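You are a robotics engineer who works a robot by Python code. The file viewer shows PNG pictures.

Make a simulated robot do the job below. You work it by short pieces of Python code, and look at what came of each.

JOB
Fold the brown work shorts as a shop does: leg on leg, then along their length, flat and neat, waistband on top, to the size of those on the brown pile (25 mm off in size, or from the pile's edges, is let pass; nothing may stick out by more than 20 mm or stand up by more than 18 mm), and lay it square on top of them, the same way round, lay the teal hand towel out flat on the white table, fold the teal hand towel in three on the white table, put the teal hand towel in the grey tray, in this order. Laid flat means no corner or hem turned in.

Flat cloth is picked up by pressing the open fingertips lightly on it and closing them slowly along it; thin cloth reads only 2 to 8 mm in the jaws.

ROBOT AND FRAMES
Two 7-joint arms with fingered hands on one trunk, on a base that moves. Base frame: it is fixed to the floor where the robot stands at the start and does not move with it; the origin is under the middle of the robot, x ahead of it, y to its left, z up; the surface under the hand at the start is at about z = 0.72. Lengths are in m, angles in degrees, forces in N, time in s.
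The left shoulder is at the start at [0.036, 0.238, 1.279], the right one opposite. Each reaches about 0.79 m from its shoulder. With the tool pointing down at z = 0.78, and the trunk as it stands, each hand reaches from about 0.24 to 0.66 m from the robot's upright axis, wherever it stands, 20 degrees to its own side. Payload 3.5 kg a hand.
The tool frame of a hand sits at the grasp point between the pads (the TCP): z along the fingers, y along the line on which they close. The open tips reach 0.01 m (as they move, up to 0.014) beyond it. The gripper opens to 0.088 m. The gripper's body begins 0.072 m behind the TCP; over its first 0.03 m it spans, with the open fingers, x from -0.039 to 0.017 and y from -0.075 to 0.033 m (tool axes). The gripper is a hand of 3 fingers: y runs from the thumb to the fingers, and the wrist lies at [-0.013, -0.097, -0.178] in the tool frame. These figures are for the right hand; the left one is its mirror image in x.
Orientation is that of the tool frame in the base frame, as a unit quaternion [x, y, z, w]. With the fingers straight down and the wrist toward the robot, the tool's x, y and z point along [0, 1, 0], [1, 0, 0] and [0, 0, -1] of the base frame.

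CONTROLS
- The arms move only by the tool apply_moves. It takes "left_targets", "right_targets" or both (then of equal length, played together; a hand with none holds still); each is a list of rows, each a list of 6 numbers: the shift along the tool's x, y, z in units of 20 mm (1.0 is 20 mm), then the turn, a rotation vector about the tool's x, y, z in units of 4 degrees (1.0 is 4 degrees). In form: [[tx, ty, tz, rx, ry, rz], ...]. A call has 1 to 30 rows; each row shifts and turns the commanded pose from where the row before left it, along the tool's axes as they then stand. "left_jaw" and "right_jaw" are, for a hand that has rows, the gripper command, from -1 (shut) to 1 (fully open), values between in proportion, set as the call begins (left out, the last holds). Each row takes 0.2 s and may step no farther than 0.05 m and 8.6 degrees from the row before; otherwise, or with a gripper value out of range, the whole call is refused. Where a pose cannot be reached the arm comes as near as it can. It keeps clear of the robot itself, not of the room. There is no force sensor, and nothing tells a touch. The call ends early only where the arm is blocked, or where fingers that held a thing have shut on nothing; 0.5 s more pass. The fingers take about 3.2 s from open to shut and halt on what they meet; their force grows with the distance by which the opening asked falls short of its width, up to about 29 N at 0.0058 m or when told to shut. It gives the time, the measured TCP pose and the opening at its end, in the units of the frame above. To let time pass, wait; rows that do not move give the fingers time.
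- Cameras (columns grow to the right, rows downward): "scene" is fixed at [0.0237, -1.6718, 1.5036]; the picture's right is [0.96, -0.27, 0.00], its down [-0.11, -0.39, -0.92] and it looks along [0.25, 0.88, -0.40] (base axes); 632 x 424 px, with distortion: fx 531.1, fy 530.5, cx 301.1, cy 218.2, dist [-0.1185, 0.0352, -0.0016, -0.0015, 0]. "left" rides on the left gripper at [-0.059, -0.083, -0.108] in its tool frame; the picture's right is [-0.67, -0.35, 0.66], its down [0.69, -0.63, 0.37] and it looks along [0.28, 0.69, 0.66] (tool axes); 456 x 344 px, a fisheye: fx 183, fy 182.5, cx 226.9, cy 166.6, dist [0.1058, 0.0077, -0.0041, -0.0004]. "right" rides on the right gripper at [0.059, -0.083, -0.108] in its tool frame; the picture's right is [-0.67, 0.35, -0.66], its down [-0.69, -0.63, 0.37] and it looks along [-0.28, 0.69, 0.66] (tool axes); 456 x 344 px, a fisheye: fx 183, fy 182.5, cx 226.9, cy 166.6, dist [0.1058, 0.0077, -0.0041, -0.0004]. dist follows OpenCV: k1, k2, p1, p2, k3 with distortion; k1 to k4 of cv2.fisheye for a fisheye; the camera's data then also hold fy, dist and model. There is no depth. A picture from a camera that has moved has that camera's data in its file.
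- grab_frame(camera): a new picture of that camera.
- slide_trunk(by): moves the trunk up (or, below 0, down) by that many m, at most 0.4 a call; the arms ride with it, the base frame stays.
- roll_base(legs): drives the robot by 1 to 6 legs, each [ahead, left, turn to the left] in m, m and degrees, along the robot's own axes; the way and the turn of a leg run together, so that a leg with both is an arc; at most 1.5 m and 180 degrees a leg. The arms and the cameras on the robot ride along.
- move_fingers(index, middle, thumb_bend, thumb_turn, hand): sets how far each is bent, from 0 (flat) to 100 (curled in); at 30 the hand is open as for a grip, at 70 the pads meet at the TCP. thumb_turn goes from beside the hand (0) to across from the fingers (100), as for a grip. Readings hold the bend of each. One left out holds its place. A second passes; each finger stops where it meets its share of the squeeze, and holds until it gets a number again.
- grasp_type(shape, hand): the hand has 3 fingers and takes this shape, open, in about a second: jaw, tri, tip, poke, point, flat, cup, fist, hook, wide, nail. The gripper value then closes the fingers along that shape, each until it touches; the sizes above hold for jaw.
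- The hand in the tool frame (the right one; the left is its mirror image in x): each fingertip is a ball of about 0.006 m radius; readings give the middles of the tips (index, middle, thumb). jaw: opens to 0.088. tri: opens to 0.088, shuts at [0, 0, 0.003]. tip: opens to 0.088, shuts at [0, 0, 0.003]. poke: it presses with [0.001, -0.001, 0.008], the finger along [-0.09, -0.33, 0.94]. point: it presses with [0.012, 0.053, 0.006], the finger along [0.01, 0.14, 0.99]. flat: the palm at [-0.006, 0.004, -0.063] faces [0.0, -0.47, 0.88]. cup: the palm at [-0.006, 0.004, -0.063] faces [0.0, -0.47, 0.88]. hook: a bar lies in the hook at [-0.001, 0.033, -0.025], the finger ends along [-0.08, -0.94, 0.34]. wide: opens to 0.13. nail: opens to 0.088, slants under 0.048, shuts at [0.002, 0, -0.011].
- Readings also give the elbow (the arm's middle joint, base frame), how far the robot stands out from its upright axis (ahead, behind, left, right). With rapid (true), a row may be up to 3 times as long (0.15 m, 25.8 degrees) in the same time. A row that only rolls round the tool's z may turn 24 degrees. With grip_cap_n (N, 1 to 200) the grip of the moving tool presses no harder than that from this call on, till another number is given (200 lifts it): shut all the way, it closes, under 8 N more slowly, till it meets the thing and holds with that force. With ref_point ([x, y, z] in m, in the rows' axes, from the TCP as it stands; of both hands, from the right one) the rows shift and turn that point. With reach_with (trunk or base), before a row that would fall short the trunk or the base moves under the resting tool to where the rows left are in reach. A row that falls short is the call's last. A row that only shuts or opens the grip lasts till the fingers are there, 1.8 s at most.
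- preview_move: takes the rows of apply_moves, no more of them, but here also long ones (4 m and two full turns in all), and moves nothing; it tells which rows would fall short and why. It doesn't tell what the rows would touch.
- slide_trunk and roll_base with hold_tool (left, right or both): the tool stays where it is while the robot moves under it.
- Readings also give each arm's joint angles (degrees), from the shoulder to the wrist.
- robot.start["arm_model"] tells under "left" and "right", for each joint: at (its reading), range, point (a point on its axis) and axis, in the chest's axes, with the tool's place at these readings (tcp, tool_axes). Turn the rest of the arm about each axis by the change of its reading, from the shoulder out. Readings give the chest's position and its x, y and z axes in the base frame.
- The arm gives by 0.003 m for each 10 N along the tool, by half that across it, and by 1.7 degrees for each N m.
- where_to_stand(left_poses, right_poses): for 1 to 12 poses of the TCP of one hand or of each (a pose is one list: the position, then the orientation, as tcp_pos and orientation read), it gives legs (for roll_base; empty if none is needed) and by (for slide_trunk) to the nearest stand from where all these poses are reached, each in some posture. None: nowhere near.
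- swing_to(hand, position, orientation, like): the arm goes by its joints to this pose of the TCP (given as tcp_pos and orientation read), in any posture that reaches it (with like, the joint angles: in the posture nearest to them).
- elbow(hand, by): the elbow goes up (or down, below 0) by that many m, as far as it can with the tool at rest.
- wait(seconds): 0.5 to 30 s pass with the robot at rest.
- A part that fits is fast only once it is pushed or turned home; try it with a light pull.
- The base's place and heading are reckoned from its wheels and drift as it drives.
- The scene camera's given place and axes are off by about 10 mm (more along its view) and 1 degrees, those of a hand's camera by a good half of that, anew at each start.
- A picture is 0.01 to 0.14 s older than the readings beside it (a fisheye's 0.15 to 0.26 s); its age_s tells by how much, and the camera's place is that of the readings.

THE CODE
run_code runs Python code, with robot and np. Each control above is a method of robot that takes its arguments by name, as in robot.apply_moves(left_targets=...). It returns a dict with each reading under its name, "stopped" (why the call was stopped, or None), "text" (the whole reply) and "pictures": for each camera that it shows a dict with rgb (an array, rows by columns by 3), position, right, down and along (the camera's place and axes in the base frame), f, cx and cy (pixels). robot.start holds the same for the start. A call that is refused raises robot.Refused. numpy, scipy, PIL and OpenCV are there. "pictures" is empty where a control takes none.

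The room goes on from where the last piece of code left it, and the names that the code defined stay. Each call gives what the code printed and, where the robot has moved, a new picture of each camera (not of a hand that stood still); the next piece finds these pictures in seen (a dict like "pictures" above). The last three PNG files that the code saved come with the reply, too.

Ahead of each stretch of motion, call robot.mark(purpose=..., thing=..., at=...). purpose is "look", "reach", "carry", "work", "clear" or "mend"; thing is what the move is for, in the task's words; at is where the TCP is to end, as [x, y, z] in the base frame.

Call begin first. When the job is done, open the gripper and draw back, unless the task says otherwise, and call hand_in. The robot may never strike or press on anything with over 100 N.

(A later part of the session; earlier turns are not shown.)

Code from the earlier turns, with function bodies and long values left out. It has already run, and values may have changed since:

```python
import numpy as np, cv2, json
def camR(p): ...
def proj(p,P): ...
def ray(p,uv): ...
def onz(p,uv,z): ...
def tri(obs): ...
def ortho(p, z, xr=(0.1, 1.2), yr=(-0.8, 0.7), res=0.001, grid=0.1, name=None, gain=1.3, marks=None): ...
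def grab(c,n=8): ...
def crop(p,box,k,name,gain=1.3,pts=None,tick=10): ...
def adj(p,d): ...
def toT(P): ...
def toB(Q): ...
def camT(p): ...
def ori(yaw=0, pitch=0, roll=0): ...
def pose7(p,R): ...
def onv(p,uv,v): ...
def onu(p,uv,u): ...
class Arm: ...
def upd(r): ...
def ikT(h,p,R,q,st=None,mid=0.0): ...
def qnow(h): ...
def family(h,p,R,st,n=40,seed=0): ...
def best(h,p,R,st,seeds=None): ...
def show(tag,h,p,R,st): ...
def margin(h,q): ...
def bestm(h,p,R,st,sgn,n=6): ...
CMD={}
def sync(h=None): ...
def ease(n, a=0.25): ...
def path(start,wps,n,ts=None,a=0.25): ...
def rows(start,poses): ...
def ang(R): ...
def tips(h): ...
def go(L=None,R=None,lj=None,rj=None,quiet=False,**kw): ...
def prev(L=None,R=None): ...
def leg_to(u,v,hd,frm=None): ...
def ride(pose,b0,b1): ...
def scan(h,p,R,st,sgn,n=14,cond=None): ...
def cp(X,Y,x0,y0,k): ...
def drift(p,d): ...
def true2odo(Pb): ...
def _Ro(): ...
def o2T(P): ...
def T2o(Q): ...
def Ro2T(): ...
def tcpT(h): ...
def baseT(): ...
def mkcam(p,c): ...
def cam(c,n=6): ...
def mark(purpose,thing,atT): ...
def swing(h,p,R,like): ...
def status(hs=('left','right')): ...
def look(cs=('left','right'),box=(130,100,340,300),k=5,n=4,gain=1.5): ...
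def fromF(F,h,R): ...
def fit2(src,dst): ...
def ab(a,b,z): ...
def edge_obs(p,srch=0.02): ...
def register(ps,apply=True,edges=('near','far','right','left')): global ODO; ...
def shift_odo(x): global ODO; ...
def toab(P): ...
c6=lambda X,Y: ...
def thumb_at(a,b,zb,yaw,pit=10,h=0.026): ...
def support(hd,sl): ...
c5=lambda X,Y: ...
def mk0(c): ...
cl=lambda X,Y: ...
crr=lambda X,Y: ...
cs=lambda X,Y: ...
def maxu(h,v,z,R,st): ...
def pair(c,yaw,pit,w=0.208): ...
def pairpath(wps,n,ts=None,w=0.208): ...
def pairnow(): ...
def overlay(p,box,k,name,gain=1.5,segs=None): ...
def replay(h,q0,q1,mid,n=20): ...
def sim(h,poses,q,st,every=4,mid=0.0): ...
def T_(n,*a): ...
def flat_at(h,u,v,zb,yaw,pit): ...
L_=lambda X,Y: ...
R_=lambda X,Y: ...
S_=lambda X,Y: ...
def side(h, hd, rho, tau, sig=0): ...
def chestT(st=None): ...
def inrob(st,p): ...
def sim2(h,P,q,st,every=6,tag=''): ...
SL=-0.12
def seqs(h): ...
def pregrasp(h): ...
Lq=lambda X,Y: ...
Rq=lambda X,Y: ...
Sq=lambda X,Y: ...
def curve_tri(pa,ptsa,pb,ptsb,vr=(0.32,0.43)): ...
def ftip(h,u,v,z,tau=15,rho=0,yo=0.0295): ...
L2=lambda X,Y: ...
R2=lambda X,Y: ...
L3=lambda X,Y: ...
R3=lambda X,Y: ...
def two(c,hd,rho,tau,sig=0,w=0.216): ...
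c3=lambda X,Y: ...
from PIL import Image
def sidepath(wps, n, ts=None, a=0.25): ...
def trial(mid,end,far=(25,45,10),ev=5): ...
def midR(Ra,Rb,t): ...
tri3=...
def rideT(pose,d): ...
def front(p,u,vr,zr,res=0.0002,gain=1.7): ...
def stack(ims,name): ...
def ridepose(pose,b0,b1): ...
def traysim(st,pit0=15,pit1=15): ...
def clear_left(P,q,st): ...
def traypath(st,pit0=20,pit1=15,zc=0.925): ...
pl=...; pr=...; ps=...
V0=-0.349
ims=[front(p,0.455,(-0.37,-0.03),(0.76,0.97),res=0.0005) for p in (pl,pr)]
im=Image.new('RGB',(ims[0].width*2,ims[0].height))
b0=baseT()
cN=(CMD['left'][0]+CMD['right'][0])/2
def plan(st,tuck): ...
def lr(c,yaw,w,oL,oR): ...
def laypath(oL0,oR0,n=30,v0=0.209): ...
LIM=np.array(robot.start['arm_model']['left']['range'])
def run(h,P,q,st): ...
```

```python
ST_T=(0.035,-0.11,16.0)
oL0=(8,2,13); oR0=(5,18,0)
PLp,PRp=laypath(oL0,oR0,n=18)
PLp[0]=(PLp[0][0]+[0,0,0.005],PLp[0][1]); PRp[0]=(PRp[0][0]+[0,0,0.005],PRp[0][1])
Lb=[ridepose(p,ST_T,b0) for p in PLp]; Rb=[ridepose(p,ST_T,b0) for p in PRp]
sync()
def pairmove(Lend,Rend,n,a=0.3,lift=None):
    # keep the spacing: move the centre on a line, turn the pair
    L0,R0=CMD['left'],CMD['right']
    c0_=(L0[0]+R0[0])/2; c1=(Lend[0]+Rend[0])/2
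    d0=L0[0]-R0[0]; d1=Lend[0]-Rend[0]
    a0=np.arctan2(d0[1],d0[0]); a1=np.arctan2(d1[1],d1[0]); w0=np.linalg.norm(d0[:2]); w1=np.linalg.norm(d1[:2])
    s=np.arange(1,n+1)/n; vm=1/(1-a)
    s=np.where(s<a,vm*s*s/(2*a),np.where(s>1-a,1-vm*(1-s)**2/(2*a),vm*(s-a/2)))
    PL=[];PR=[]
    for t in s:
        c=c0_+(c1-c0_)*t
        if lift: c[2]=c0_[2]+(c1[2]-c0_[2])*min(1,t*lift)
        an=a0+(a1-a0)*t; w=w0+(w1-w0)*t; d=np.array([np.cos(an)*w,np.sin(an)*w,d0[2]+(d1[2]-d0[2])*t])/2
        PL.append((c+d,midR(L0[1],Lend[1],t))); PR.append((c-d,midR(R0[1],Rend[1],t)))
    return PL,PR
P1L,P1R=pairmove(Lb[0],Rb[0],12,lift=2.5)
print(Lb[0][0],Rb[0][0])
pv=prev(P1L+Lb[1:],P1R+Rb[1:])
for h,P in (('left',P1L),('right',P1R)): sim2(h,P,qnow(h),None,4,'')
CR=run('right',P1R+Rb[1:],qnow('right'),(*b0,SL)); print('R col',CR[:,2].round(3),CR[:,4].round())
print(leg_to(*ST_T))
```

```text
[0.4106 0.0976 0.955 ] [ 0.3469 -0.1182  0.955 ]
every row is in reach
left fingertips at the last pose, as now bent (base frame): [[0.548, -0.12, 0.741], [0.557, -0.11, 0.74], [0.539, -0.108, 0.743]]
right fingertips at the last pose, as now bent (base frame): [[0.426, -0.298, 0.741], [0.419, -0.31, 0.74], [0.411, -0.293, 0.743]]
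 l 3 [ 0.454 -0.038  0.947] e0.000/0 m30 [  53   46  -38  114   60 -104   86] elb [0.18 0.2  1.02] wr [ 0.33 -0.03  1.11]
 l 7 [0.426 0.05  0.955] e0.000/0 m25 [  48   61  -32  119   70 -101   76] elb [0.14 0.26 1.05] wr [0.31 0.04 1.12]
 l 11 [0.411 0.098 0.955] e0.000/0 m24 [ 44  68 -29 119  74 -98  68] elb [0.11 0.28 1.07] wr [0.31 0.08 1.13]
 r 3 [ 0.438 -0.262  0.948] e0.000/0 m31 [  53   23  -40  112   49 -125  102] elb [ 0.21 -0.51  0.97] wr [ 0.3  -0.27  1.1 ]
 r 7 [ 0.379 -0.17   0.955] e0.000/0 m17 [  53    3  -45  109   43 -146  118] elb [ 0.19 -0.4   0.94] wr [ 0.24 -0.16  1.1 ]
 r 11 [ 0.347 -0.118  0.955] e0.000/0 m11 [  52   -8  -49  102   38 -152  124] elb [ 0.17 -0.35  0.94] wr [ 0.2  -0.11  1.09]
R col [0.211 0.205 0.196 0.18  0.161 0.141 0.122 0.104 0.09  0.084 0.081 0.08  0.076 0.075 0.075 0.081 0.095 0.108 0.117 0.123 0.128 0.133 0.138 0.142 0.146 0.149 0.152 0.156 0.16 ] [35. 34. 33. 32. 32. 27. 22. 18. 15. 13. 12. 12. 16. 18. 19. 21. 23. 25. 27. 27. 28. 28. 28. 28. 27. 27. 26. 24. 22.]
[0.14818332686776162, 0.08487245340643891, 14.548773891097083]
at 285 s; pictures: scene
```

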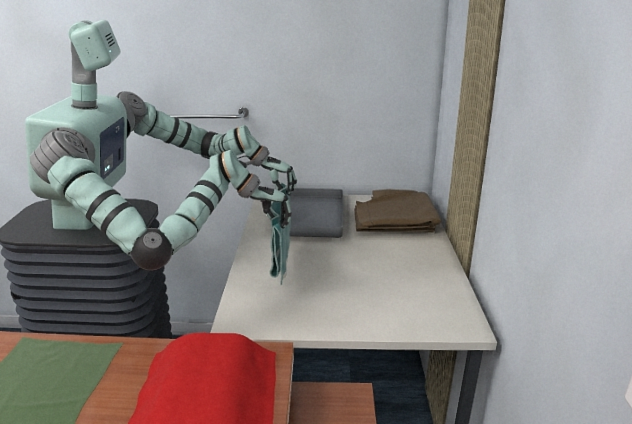

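```python
for dq in ([-10,-45,45,0,-10,-45,-10],[-12,-60,62,0,-25,-50,-25],[-12,-75,80,0,-40,-50,-40]):
    q0,_,_,J=ikT('left',*CMD['left'],qnow('left')+np.radians(dq))
    C1=run('left',P1L,q0,(*b0,SL)); q1=np.radians(C1[-1,8:])
    C2=run('left',PLp,q1,(*ST_T,SL))
    print('elb0',J[3].round(3),np.degrees(q0).round(),'-> elb1',C1[-1,5:8].round(3),C1[-1,8:].round(),'| lay rail %.3f wall %.3f col %.3f m %.0f'%(C2[:,0].min(),C2[:,1].min(),C2[:,2].min(),C2[:,4].min()),C2[0,5:8].round(3),C2[-1,5:8].round(3))
```

```text
elb0 [0.154 0.069 0.917] [  42.   14.  -18.  108.   38. -110.   65.] -> elb1 [0.115 0.16  0.927] [  34.   30.    3.  118.   67. -129.   50.] | lay rail 0.089 wall 0.113 col 0.181 m 26 [0.147 0.308 0.927] [0.24  0.266 0.969]
elb0 [0.138 0.018 0.901] [  40.    3.   -9.  108.   29. -109.   53.] -> elb1 [0.127 0.082 0.902] [  36.   13.   14.  118.   57. -136.   37.] | lay rail 0.110 wall 0.113 col 0.134 m 26 [0.178 0.235 0.902] [0.243 0.252 0.963]
elb0 [ 0.123 -0.038  0.899] [  39.   -9.   -0.  108.   20. -106.   39.] -> elb1 [0.139 0.014 0.904] [  41.    0.   24.  119.   44. -136.   22.] | lay rail 0.117 wall 0.113 col 0.078 m 23 [0.207 0.172 0.904] [0.248 0.236 0.959]
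at 285 s; pictures: none, as the robot has not moved
```

```python
r=robot.elbow(hand='left',by=-0.10); upd(r); print(r['stopped']); sync(); status(('left',))
P1L,P1R=pairmove(Lb[0],Rb[0],13,lift=2.5)
C1=run('left',P1L,qnow('left'),(*b0,SL)); q1=np.radians(C1[-1,8:]); C2=run('left',PLp,q1,(*ST_T,SL))
print('pred lay rail %.3f'%C2[:,0].min(),C2[0,5:8].round(3))
pv=prev(P1L,P1R)
if 'every row is in reach' in pv['text'] and C2[:,0].min()>0.085:
    r=go(P1L,P1R)
    C2=run('left',PLp,qnow('left'),(*ST_T,SL)); print('lay rail %.3f'%C2[:,0].min(),C2[:,0].round(3),C2[0,5:8].round(3))
    ps=cam('scene',12); crop(ps,(150,80,400,300),4,'sc.png',gain=1.4)
```

```text
None
left tcp [ 0.4694 -0.0869  0.9328] [-0.2 12.  -0.1] err mm [0. 0. 0.] gap 0.0 bend [69.0, 68.0, 70.0, 100.0] 
    q [40.8, 9.6, -13.7, 108.9, 35.0, -111.1, 60.6] elb [0.147 0.046 0.907]
t 286.2 base [-0.0982 -0.2161  1.4512] chest z 1.1482 trunk [-0.226, 0.229] out [0.6, 0.26, 0.32, 0.42]
pred lay rail 0.100 [0.16  0.278 0.913]
every row is in reach
left fingertips at the last pose, as now bent (base frame): [[0.421, -0.033, 0.951], [0.428, -0.022, 0.953], [0.409, -0.023, 0.952]]
right fingertips at the last pose, as now bent (base frame): [[0.298, -0.211, 0.952], [0.293, -0.224, 0.952], [0.283, -0.208, 0.949]]
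left tcp [0.4107 0.0978 0.9551] [-6.4  2.4 13.1] err mm [0.1 0.2 0.1] gap 0.0 bend [70.0, 68.0, 70.0, 100.0] 
    q [34.3, 26.0, 5.2, 119.7, 65.6, -133.1, 49.4] elb [0.119 0.144 0.917]
right tcp [ 0.3463 -0.1169  0.9555] [-9.2 18.  -0.3] err mm [-0.6  1.3  0.5] gap 0.0 bend [68.0, 70.0, 66.0, 100.0] 
    q [55.7, -6.3, -51.2, 102.8, 47.5, -158.6, 132.9] elb [ 0.179 -0.352  0.949]
t 289.3 base [-0.0982 -0.2161  1.4512] chest z 1.1488 trunk [-0.226, 0.229] out [0.55, 0.26, 0.42, 0.31]
lay rail 0.096 [0.096 0.097 0.099 0.1   0.103 0.108 0.114 0.119 0.123 0.127 0.129 0.132 0.136 0.138 0.142 0.142 0.143 0.141] [0.153 0.292 0.919]
at 289 s; pictures: scene, right, left, sc.png
```

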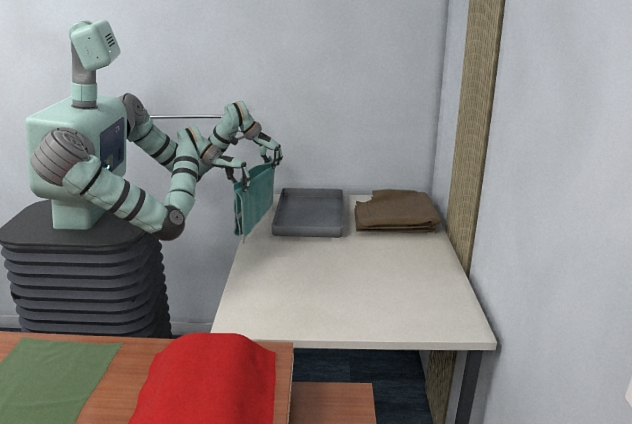

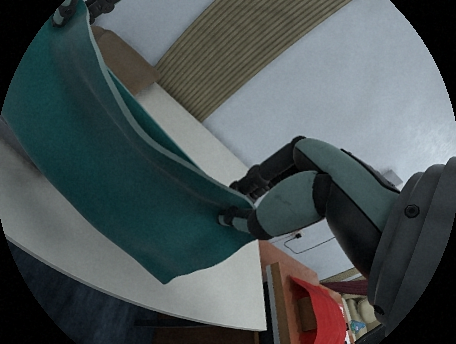

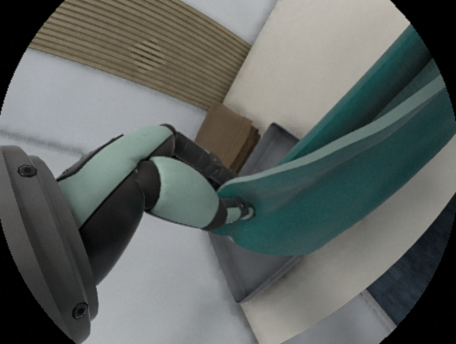

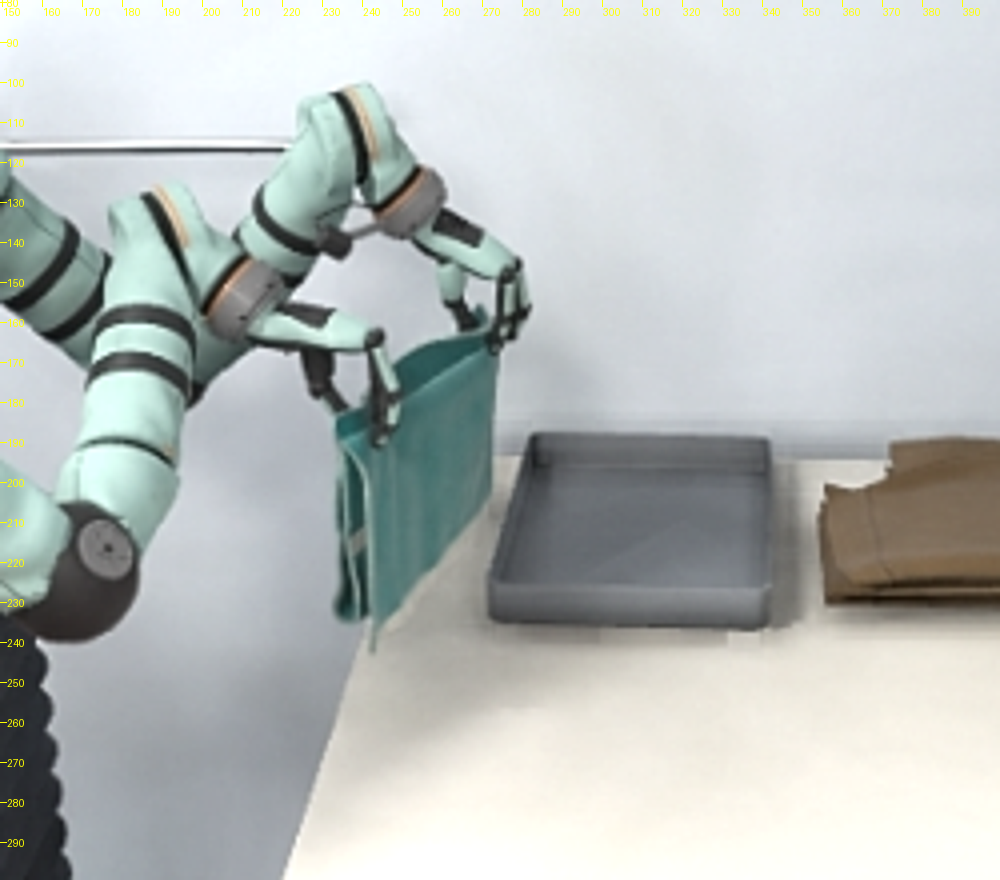

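```python
leg=leg_to(0.033,-0.11,15.75); print(leg)
r=robot.roll_base(legs=[leg]); upd(r); print(r['stopped']); sync(); status()
ps=cam('scene',16); pl=cam('left',8); pr=cam('right',8)
print(register([pl,pr],apply=False))
overlay(ps,(150,80,400,300),4,'sc.png')
overlay(pl,(0,0,456,344),2,'l.png'); overlay(pr,(0,0,456,344),2,'r.png')
for h in ('left','right'): print(h,np.round(proj(ps,np.array(tips(h))),1).tolist())
```

```text
[0.14600159996183176, 0.08548760008590006, 14.298773891097083]
None
left tcp [0.4523 0.3168 0.9556] [ 7.7  2.3 13.1] err mm [0. 0. 0.] gap 0.0 bend [70.0, 68.0, 70.0, 100.0] 
    q [34.3, 26.0, 5.3, 119.8, 65.8, -133.3, 49.5] elb [0.158 0.291 0.917]
right tcp [0.4426 0.0926 0.9556] [ 4.9 18.  -0.3] err mm [0. 0. 0.] gap 0.0 bend [68.0, 70.0, 66.0, 100.0] 
    q [55.6, -6.3, -51.2, 102.9, 47.4, -158.7, 132.8] elb [ 0.338 -0.176  0.948]
t 292.2 base [ 0.0363 -0.1093 15.3512] chest z 1.1488 trunk [-0.226, 0.229] out [0.55, 0.26, 0.42, 0.31]
near 2 off mm -1.8 res 0.02 0.08
far 2 off mm 0.5 res 0.03 0.08
right 9 off mm -1.3 res -0.45 0.34
left 18 off mm -2.5 res -0.1 0.17
corr [-0.2  1. ] -0.23
[-0.0002  0.001  -0.0041]
left [[289.4, 147.6], [289.9, 145.9], [285.6, 147.3]]
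right [[282.4, 165.5], [282.7, 167.4], [278.2, 167.2]]
at 293 s; pictures: scene, right, left, sc.png, l.png, r.png
```

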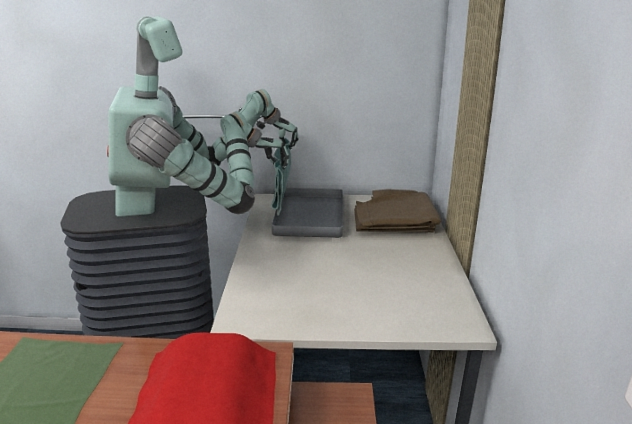

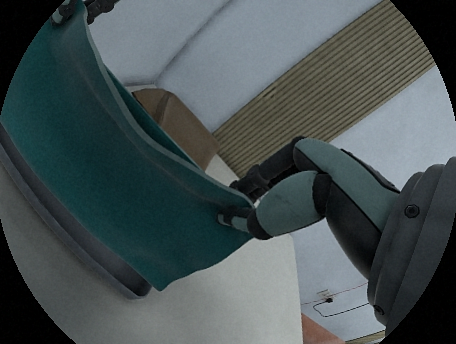

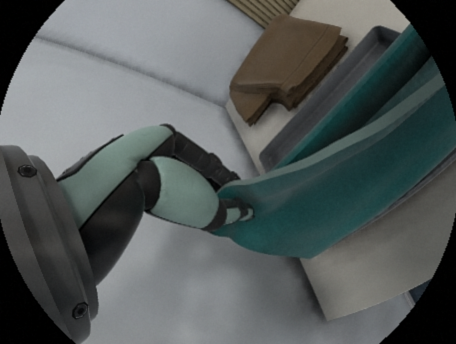

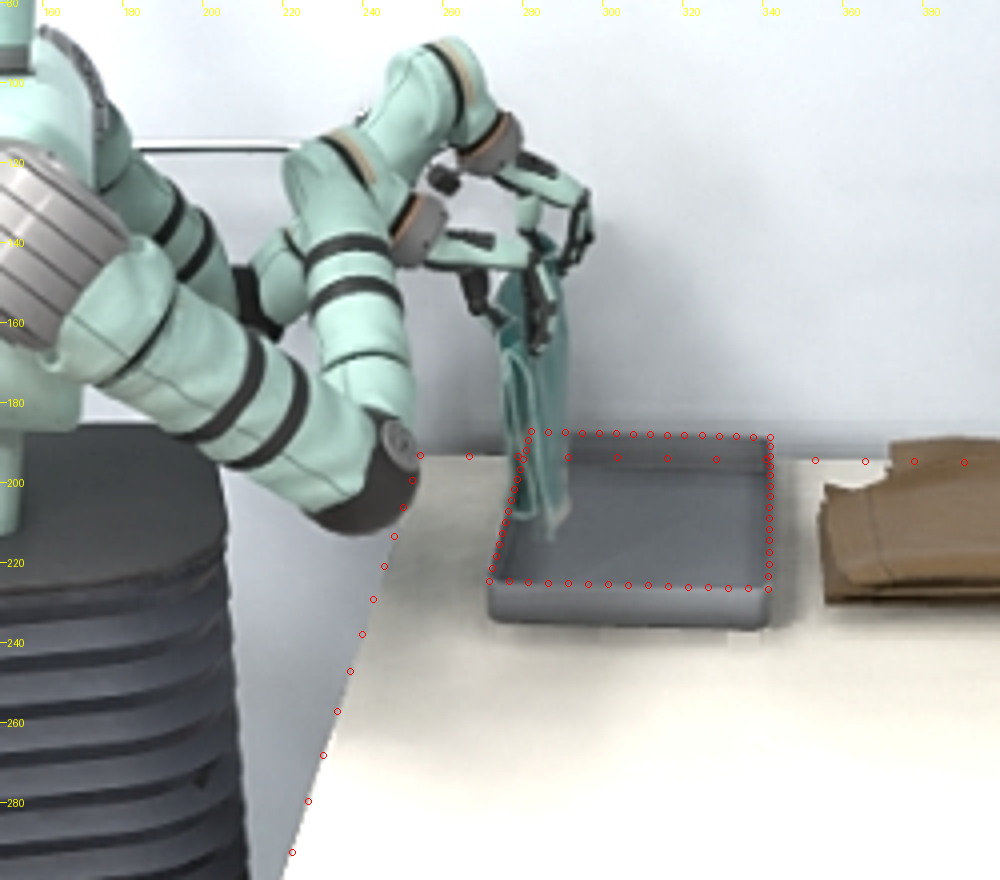

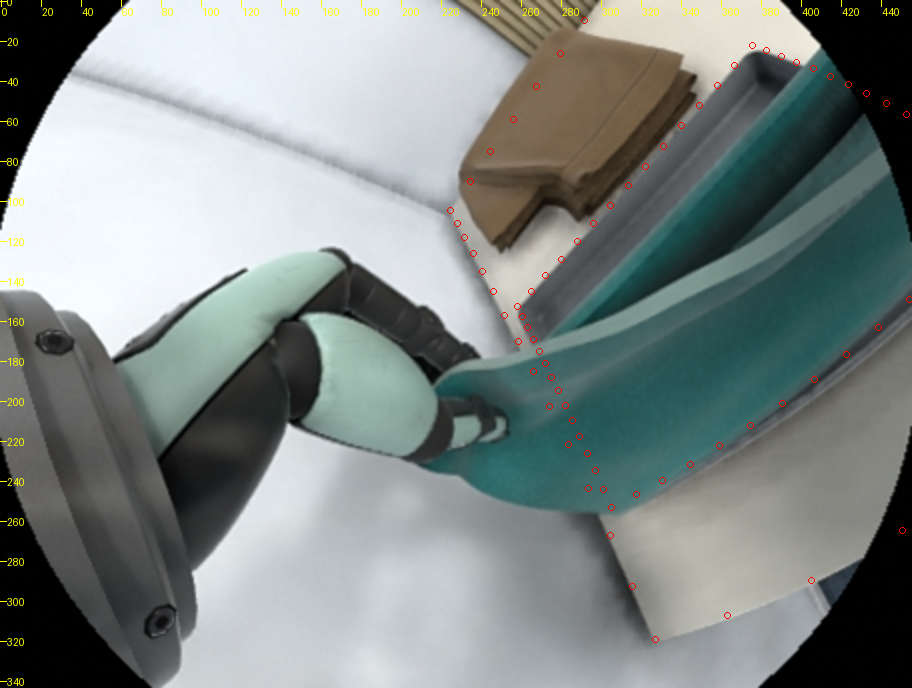

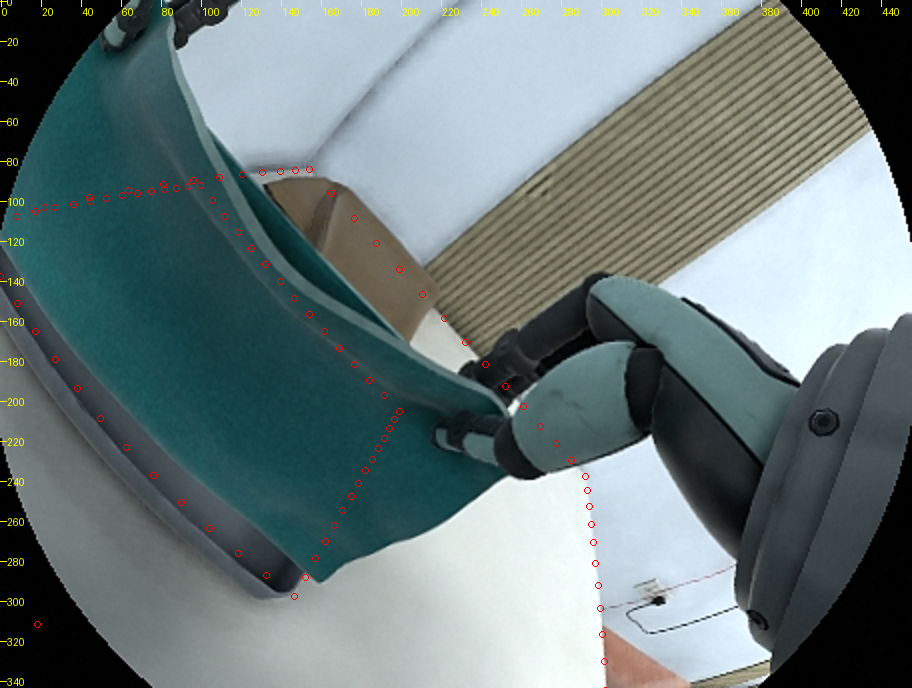

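```python
shift_odo([0,0.001,np.radians(-0.15)]); sync()
ps=cam('scene',20); pl=cam('left',8); pr=cam('right',8)
crop(ps,(260,150,350,245),11,'sc.png',gain=1.6,tick=5)
T_('loopR',(ps,(277.3,206.5)),(pr,(159.5,291)))
print('hemR',onv(ps,(286.5,214.7),0.055),'loop bottom',onv(ps,(279.5,209),0.055))
print('L loop corner',onu(pl,(308,257),0.44),onz(pl,(308,257),0.815))
crop(pr,(90,240,200,320),9,'r.png',gain=2.0,tick=5)
crop(pl,(330,10,420,80),10,'l.png',gain=2.0,tick=5)
```

```text
loopR [0.4202 0.0578 0.8194] [-3.1  1.1  3.5 -8.5]
hemR [[0.461  0.055  0.7954]] loop bottom [[0.438  0.055  0.8158]]
L loop corner [[0.44   0.5102 0.5677]] [[0.4097 0.3656 0.815 ]]
at 295 s; pictures: sc.png, r.png, l.png
```

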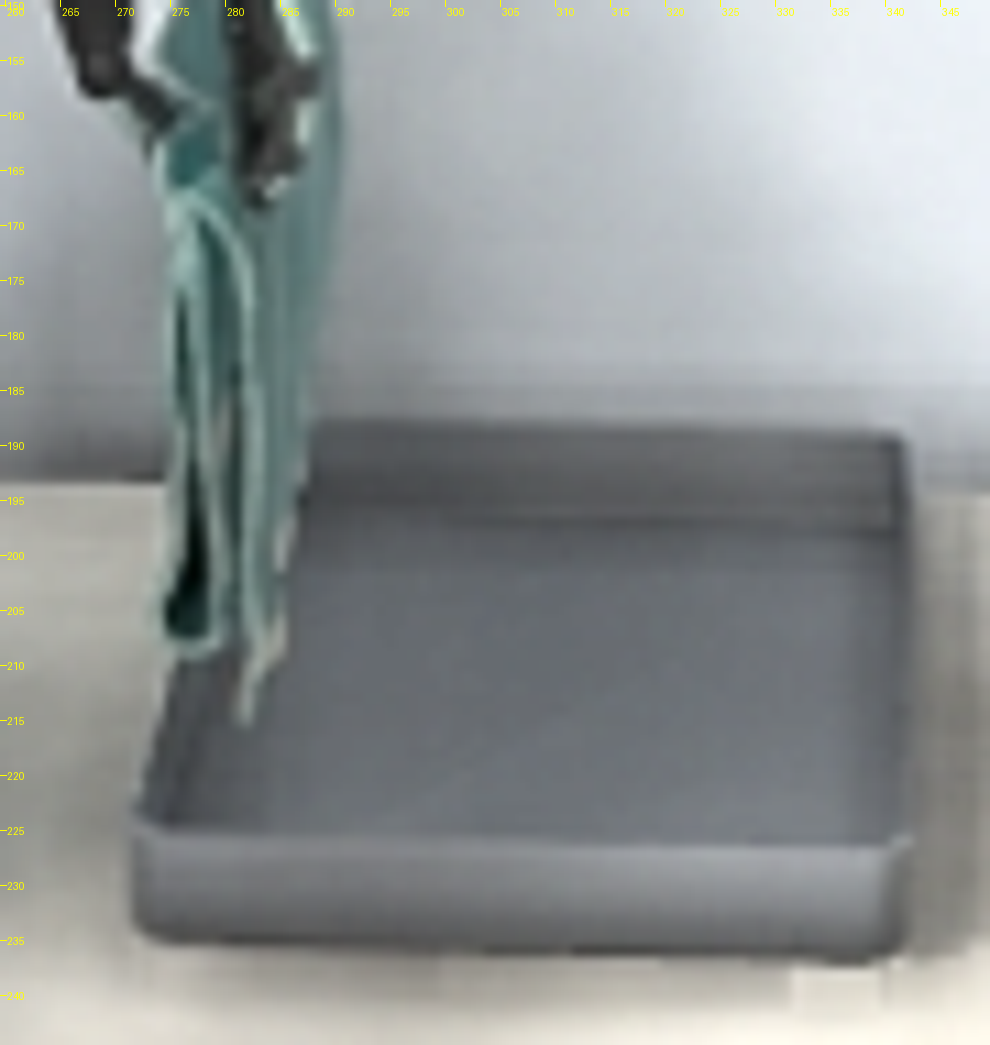

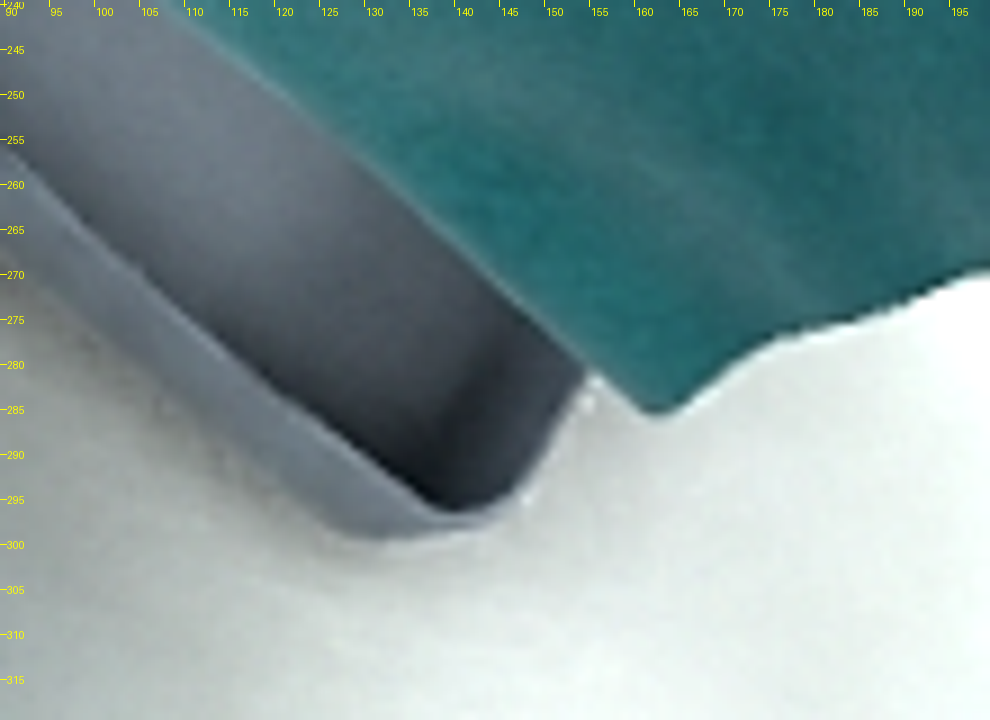

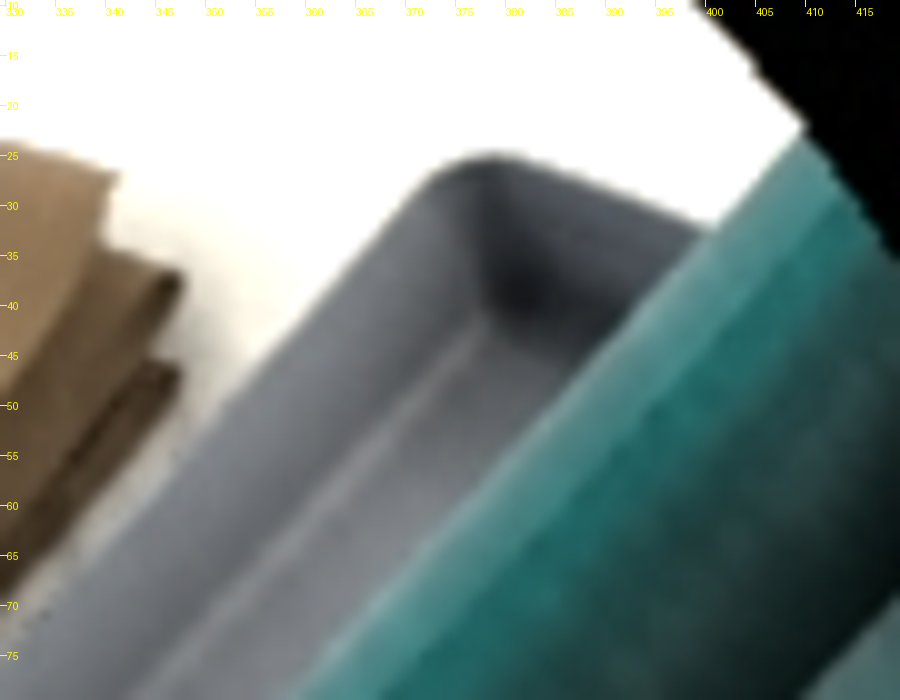

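```python
print('left hem corner (earlier view)',onv(ps,(272,204),0.138),' right',onv(ps,(242.5,242.5),-0.155))
from scipy.interpolate import PchipInterpolator
sync()
cN=(CMD['left'][0]+CMD['right'][0])/2; d=CMD['left'][0]-CMD['right'][0]; yawN=np.degrees(np.arctan2(-d[0],d[1])); print(cN,yawN,np.linalg.norm(d))
aL=[7.5,2.3,13.1]; aR=[4.7,18,-0.3]; e=[-1.9,0,0]
mix=lambda a,t: list((1-t)*np.array(a)+t*np.array(e))
Wp=np.array([[*cN,yawN,*aL,*aR],
 [0.457,0.214,0.918,-2.4,*aL,*mix(aR,0.1)],
 [0.459,0.216,0.893,-2.2,*mix(aL,0.05),*mix(aR,0.2)],
 [0.489,0.216,0.877,-2.0,*mix(aL,0.2),*mix(aR,0.35)],
 [0.519,0.215,0.853,-1.9,*mix(aL,0.45),*mix(aR,0.55)],
 [0.572,0.214,0.808,-1.9,*mix(aL,0.85),*mix(aR,0.9)],
 [0.600,0.213,0.763,-1.9,*e,*e]])
ts=[0,0.17,0.29,0.42,0.56,0.8,1.0]
n=28; a=0.12; s=np.arange(1,n+1)/n; vm=1/(1-a)
s=np.where(s<a,vm*s*s/(2*a),np.where(s>1-a,1-vm*(1-s)**2/(2*a),vm*(s-a/2)))
X=PchipInterpolator(ts,Wp)(s)
o=[lr(x[:3],x[3],0.225,x[4:7],x[7:10]) for x in X]; PLp=[a_ for a_,b_ in o]; PRp=[b_ for a_,b_ in o]
print(np.round(X[:,[0,2]],3).tolist())
C2=run('left',PLp,qnow('left'),None or (*baseT(),SL)); print('rail',C2[:,0].round(3),'wall',C2[:,1].min().round(3))
pv=prev(PLp,PRp)
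```

```text
left hem corner (earlier view) [[0.4053 0.138  0.7988]]  right [[ 0.343  -0.155   0.7951]]
[0.4483 0.2046 0.9556] -2.6226349862116636 0.22439790551607217
[[0.449, 0.954], [0.45, 0.95], [0.452, 0.943], [0.454, 0.934], [0.456, 0.926], [0.457, 0.917], [0.458, 0.908], [0.458, 0.899], [0.459, 0.892], [0.466, 0.887], [0.478, 0.882], [0.489, 0.877], [0.498, 0.871], [0.506, 0.864], [0.515, 0.856], [0.524, 0.849], [0.533, 0.842], [0.543, 0.835], [0.552, 0.827], [0.561, 0.819], [0.569, 0.811], [0.576, 0.803], [0.583, 0.794], [0.588, 0.785], [0.594, 0.776], [0.597, 0.769], [0.599, 0.764], [0.6, 0.763]]
rail [0.098 0.097 0.095 0.094 0.094 0.095 0.096 0.095 0.096 0.097 0.099 0.1   0.102 0.105 0.108 0.111 0.114 0.117 0.121 0.123 0.126 0.13  0.132 0.134 0.137 0.139 0.139 0.139] wall 0.104
every row is in reach
left fingertips at the last pose, as now bent (base frame): [[0.672, 0.127, 0.76], [0.679, 0.138, 0.76], [0.66, 0.136, 0.76]]
right fingertips at the last pose, as now bent (base frame): [[0.601, -0.076, 0.759], [0.597, -0.089, 0.758], [0.586, -0.075, 0.76]]
at 295 s; pictures: scene
```

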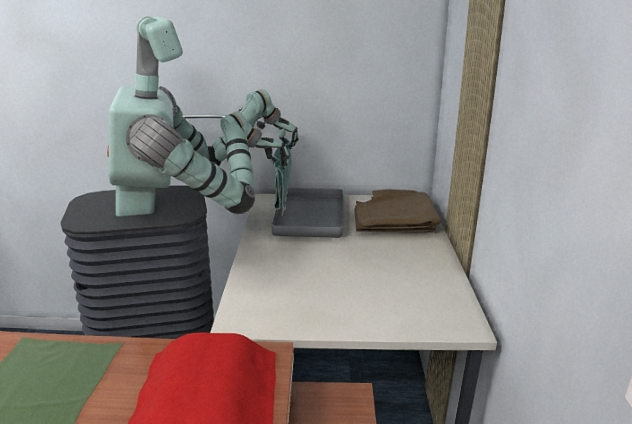

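```python
Wp[2,2]=0.889; Wp[3,0]=0.487; Wp[3,2]=0.8735; Wp[4,2]=0.850; Wp[5,2]=0.806
X=PchipInterpolator(ts,Wp)(s)
o=[lr(x[:3],x[3],0.225,x[4:7],x[7:10]) for x in X]; PLp=[a_ for a_,b_ in o]; PRp=[b_ for a_,b_ in o]
mark('carry','teal hand towel',[0.60,0.213,0.763])
r=go(PLp,PRp)
ps=cam('scene',16); pl=cam('left',8); pr=cam('right',8)
crop(ps,(260,150,370,245),10,'sc.png',gain=1.6,tick=5)
tri3((0.38,0.68),(0.02,0.42),z=0.738,res=0.0007)
```

```text
left tcp [0.6033 0.3255 0.7635] [-1.8  0.  -0.2] err mm [-0.4  0.   0.5] gap 0.0 bend [70.0, 69.0, 70.0, 100.0] 
    q [47.4, 23.0, -4.6, 55.5, 52.2, -67.9, 3.6] elb [0.225 0.273 0.951]
right tcp [0.5963 0.1003 0.7633] [-1.8  0.3  0.1] err mm [ 0.  -0.2  0.3] gap 0.0 bend [70.0, 70.0, 66.0, 100.0] 
    q [72.3, 0.4, -66.3, 45.7, 46.7, -85.0, 109.5] elb [ 0.39  -0.17   1.014]
t 301.6 base [ 0.0362 -0.1085 15.2012] chest z 1.1486 trunk [-0.226, 0.229] out [0.7, 0.26, 0.38, 0.31]
at 302 s; pictures: scene, right, left, sc.png, o.png
```

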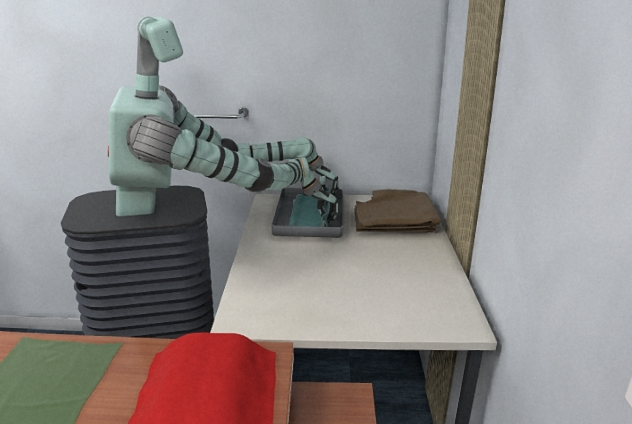

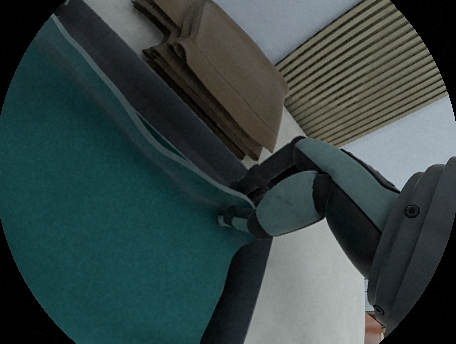

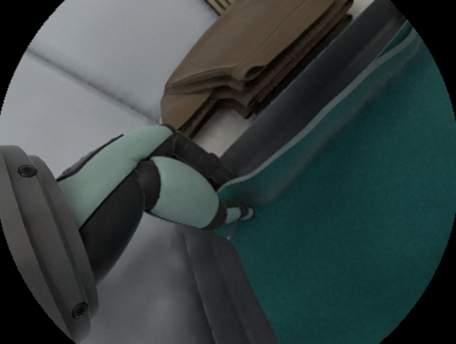

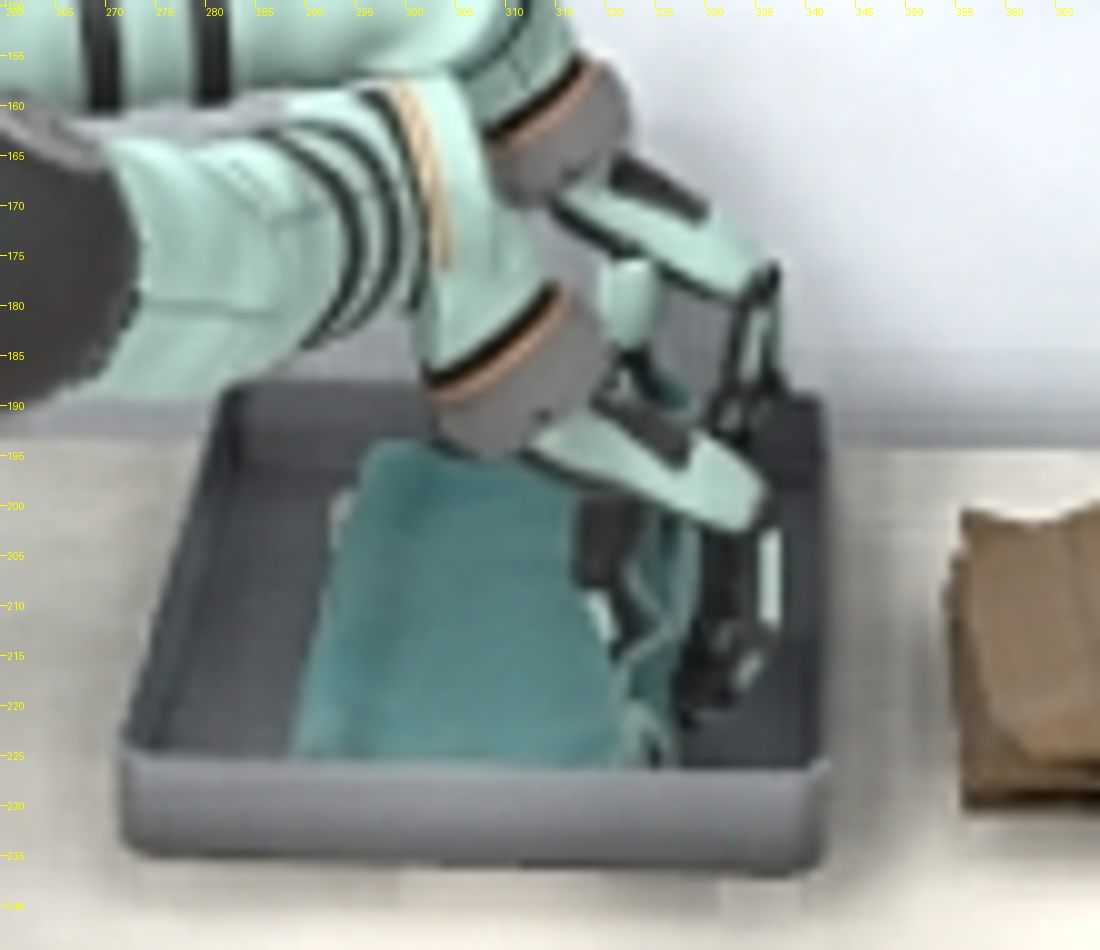

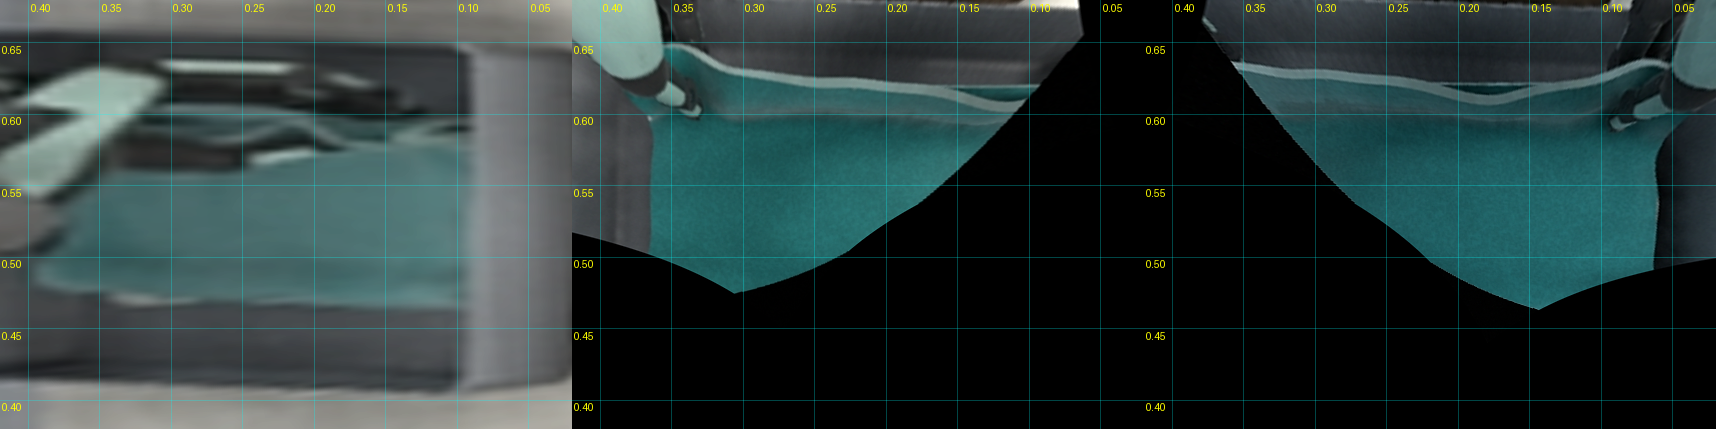

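```python
mark('clear','teal hand towel',[0.585,0.213,0.84])
r=go([CMD['left']],[CMD['right']],-0.3,-0.3)
wps=[[0.600,0.213,0.763,-1.9,0,0.225],[0.609,0.213,0.779,-1.9,0,0.225],[0.608,0.213,0.805,-1.9,2,0.225],[0.585,0.213,0.84,-1.9,6,0.225]]
o=pairpath(wps,11,ts=[0.33,0.62,1.0])
pv=prev(o[0],o[1])
if 'every row is in reach' in pv['text']:
    r=go(o[0],o[1],0.0,0.0)
ps=cam('scene',16); pl=cam('left',8); pr=cam('right',8)
crop(ps,(260,150,370,245),10,'sc.png',gain=1.6,tick=5)
tri3((0.38,0.68),(0.02,0.42),z=0.738,res=0.0007)
```

```text
left tcp [0.6035 0.3258 0.7634] [-1.8 -0.1 -0.1] err mm [-0.2  0.3  0.4] gap 0.0324 bend [56.0, 56.0, 55.0, 100.0] 
    q [47.5, 23.1, -4.6, 55.4, 52.2, -67.9, 3.5] elb [0.225 0.273 0.952]
right tcp [0.5965 0.1005 0.7633] [-2.1 -0.1 -0.1] err mm [ 0.2 -0.1  0.3] gap 0.0318 bend [56.0, 56.0, 56.0, 100.0] 
    q [72.6, 0.1, -66.0, 44.9, 47.1, -85.1, 109.3] elb [ 0.389 -0.167  1.015]
t 303.0 base [ 0.0362 -0.1085 15.2012] chest z 1.1486 trunk [-0.226, 0.229] out [0.72, 0.26, 0.38, 0.31]
every row is in reach
left fingertips at the last pose, as now bent (base frame): [[0.674, 0.125, 0.84], [0.679, 0.139, 0.84], [0.634, 0.144, 0.836]]
right fingertips at the last pose, as now bent (base frame): [[0.604, -0.078, 0.839], [0.6, -0.091, 0.839], [0.561, -0.068, 0.836]]
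left tcp [0.588  0.3258 0.8411] [-1.5  5.7  0.3] err mm [-0.8  0.3  1.1] gap 0.0434 bend [50.0, 50.0, 50.0, 100.0] 
    q [42.2, 26.3, -1.4, 76.5, 55.7, -79.4, 13.3] elb [0.197 0.291 0.94 ]
right tcp [0.5816 0.1003 0.8406] [-1.9  6.   0.1] err mm [ 0.4 -0.3  0.6] gap 0.0431 bend [51.0, 50.0, 51.0, 100.0] 
    q [73.4, 6.3, -63.4, 66.0, 50.7, -105.7, 121.0] elb [ 0.41  -0.193  1.025]
t 305.5 base [ 0.0362 -0.1085 15.2012] chest z 1.1487 trunk [-0.226, 0.229] out [0.7, 0.26, 0.41, 0.31]
at 306 s; pictures: scene, right, left, sc.png, o.png
```

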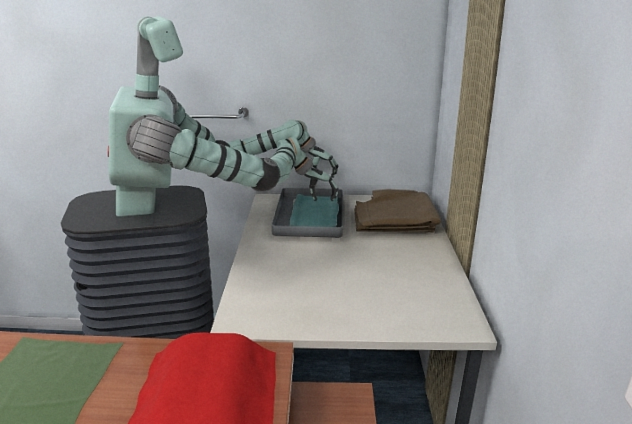

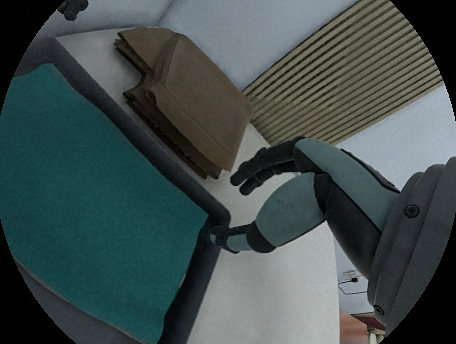

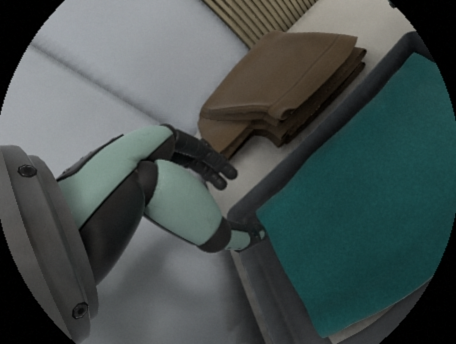

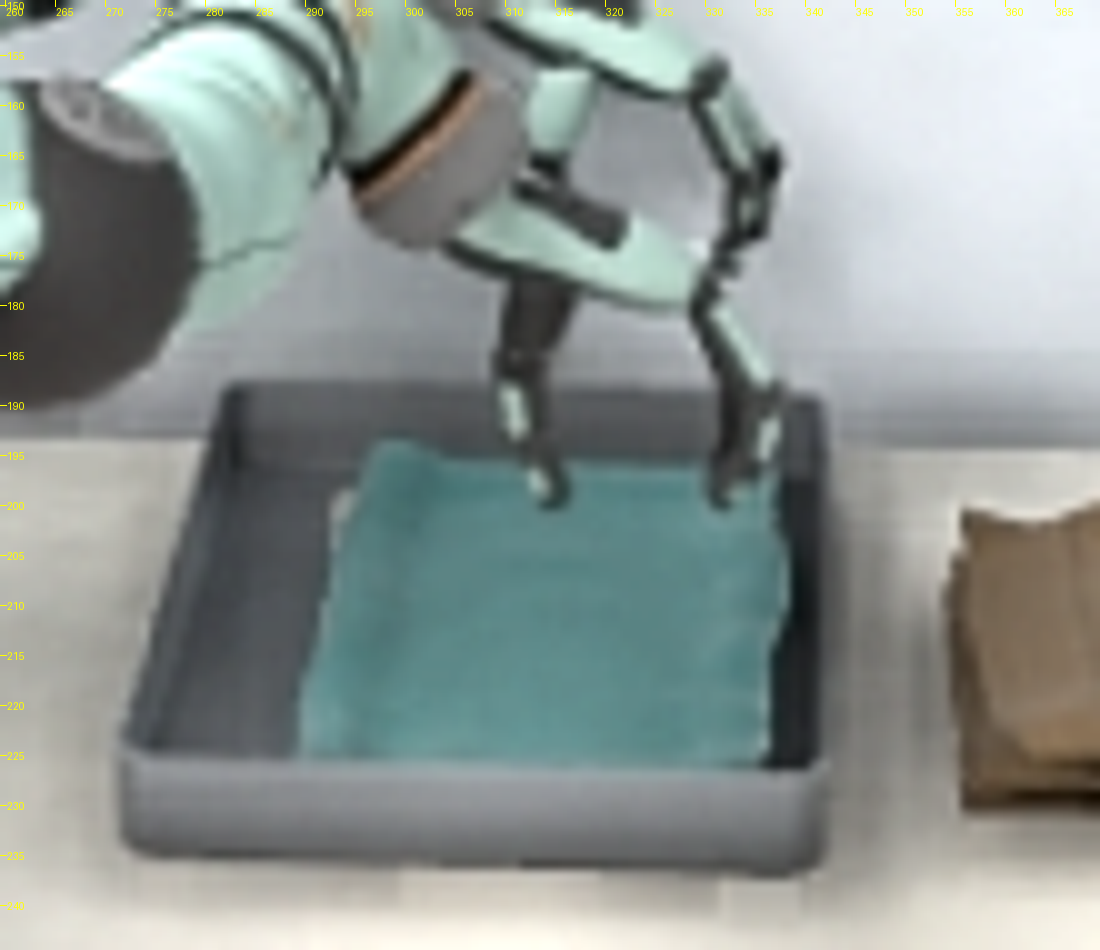

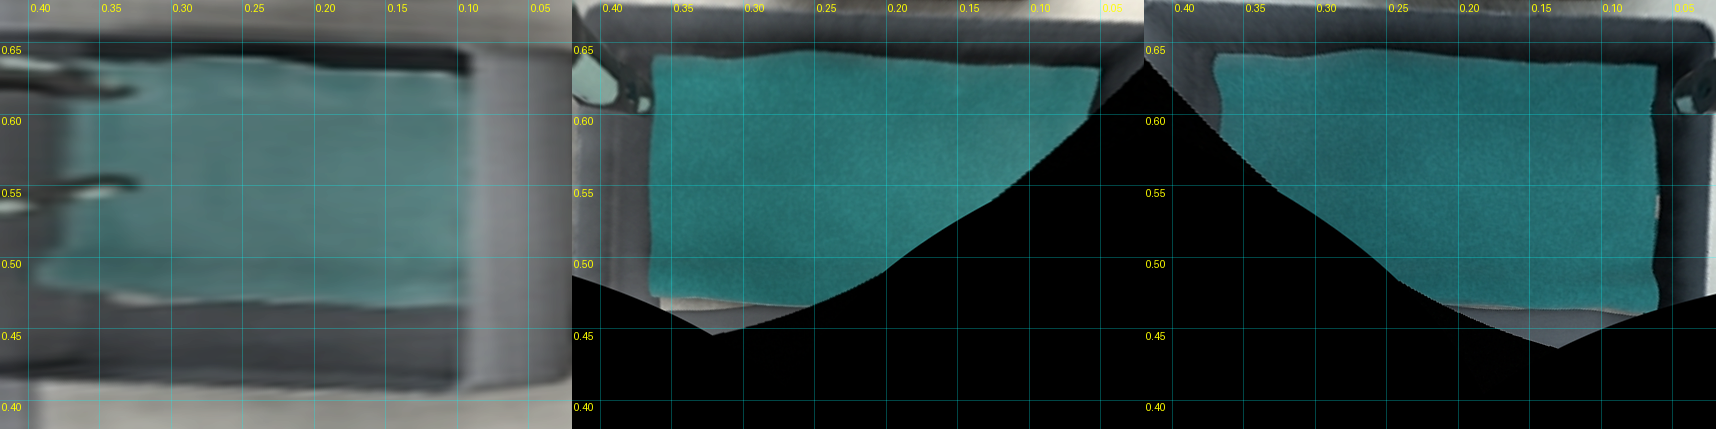

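```python
pl=cam('left',14); pr=cam('right',14); ps=cam('scene',20)
crop(pl,(185,15,385,185),6,'l.png',gain=2.4); crop(pr,(100,10,270,195),6,'r.png',gain=2.2)
crop(ps,(345,178,450,242),11,'sc.png',gain=1.7,tick=5)
```

```text
at 306 s; pictures: l.png, r.png, sc.png
```

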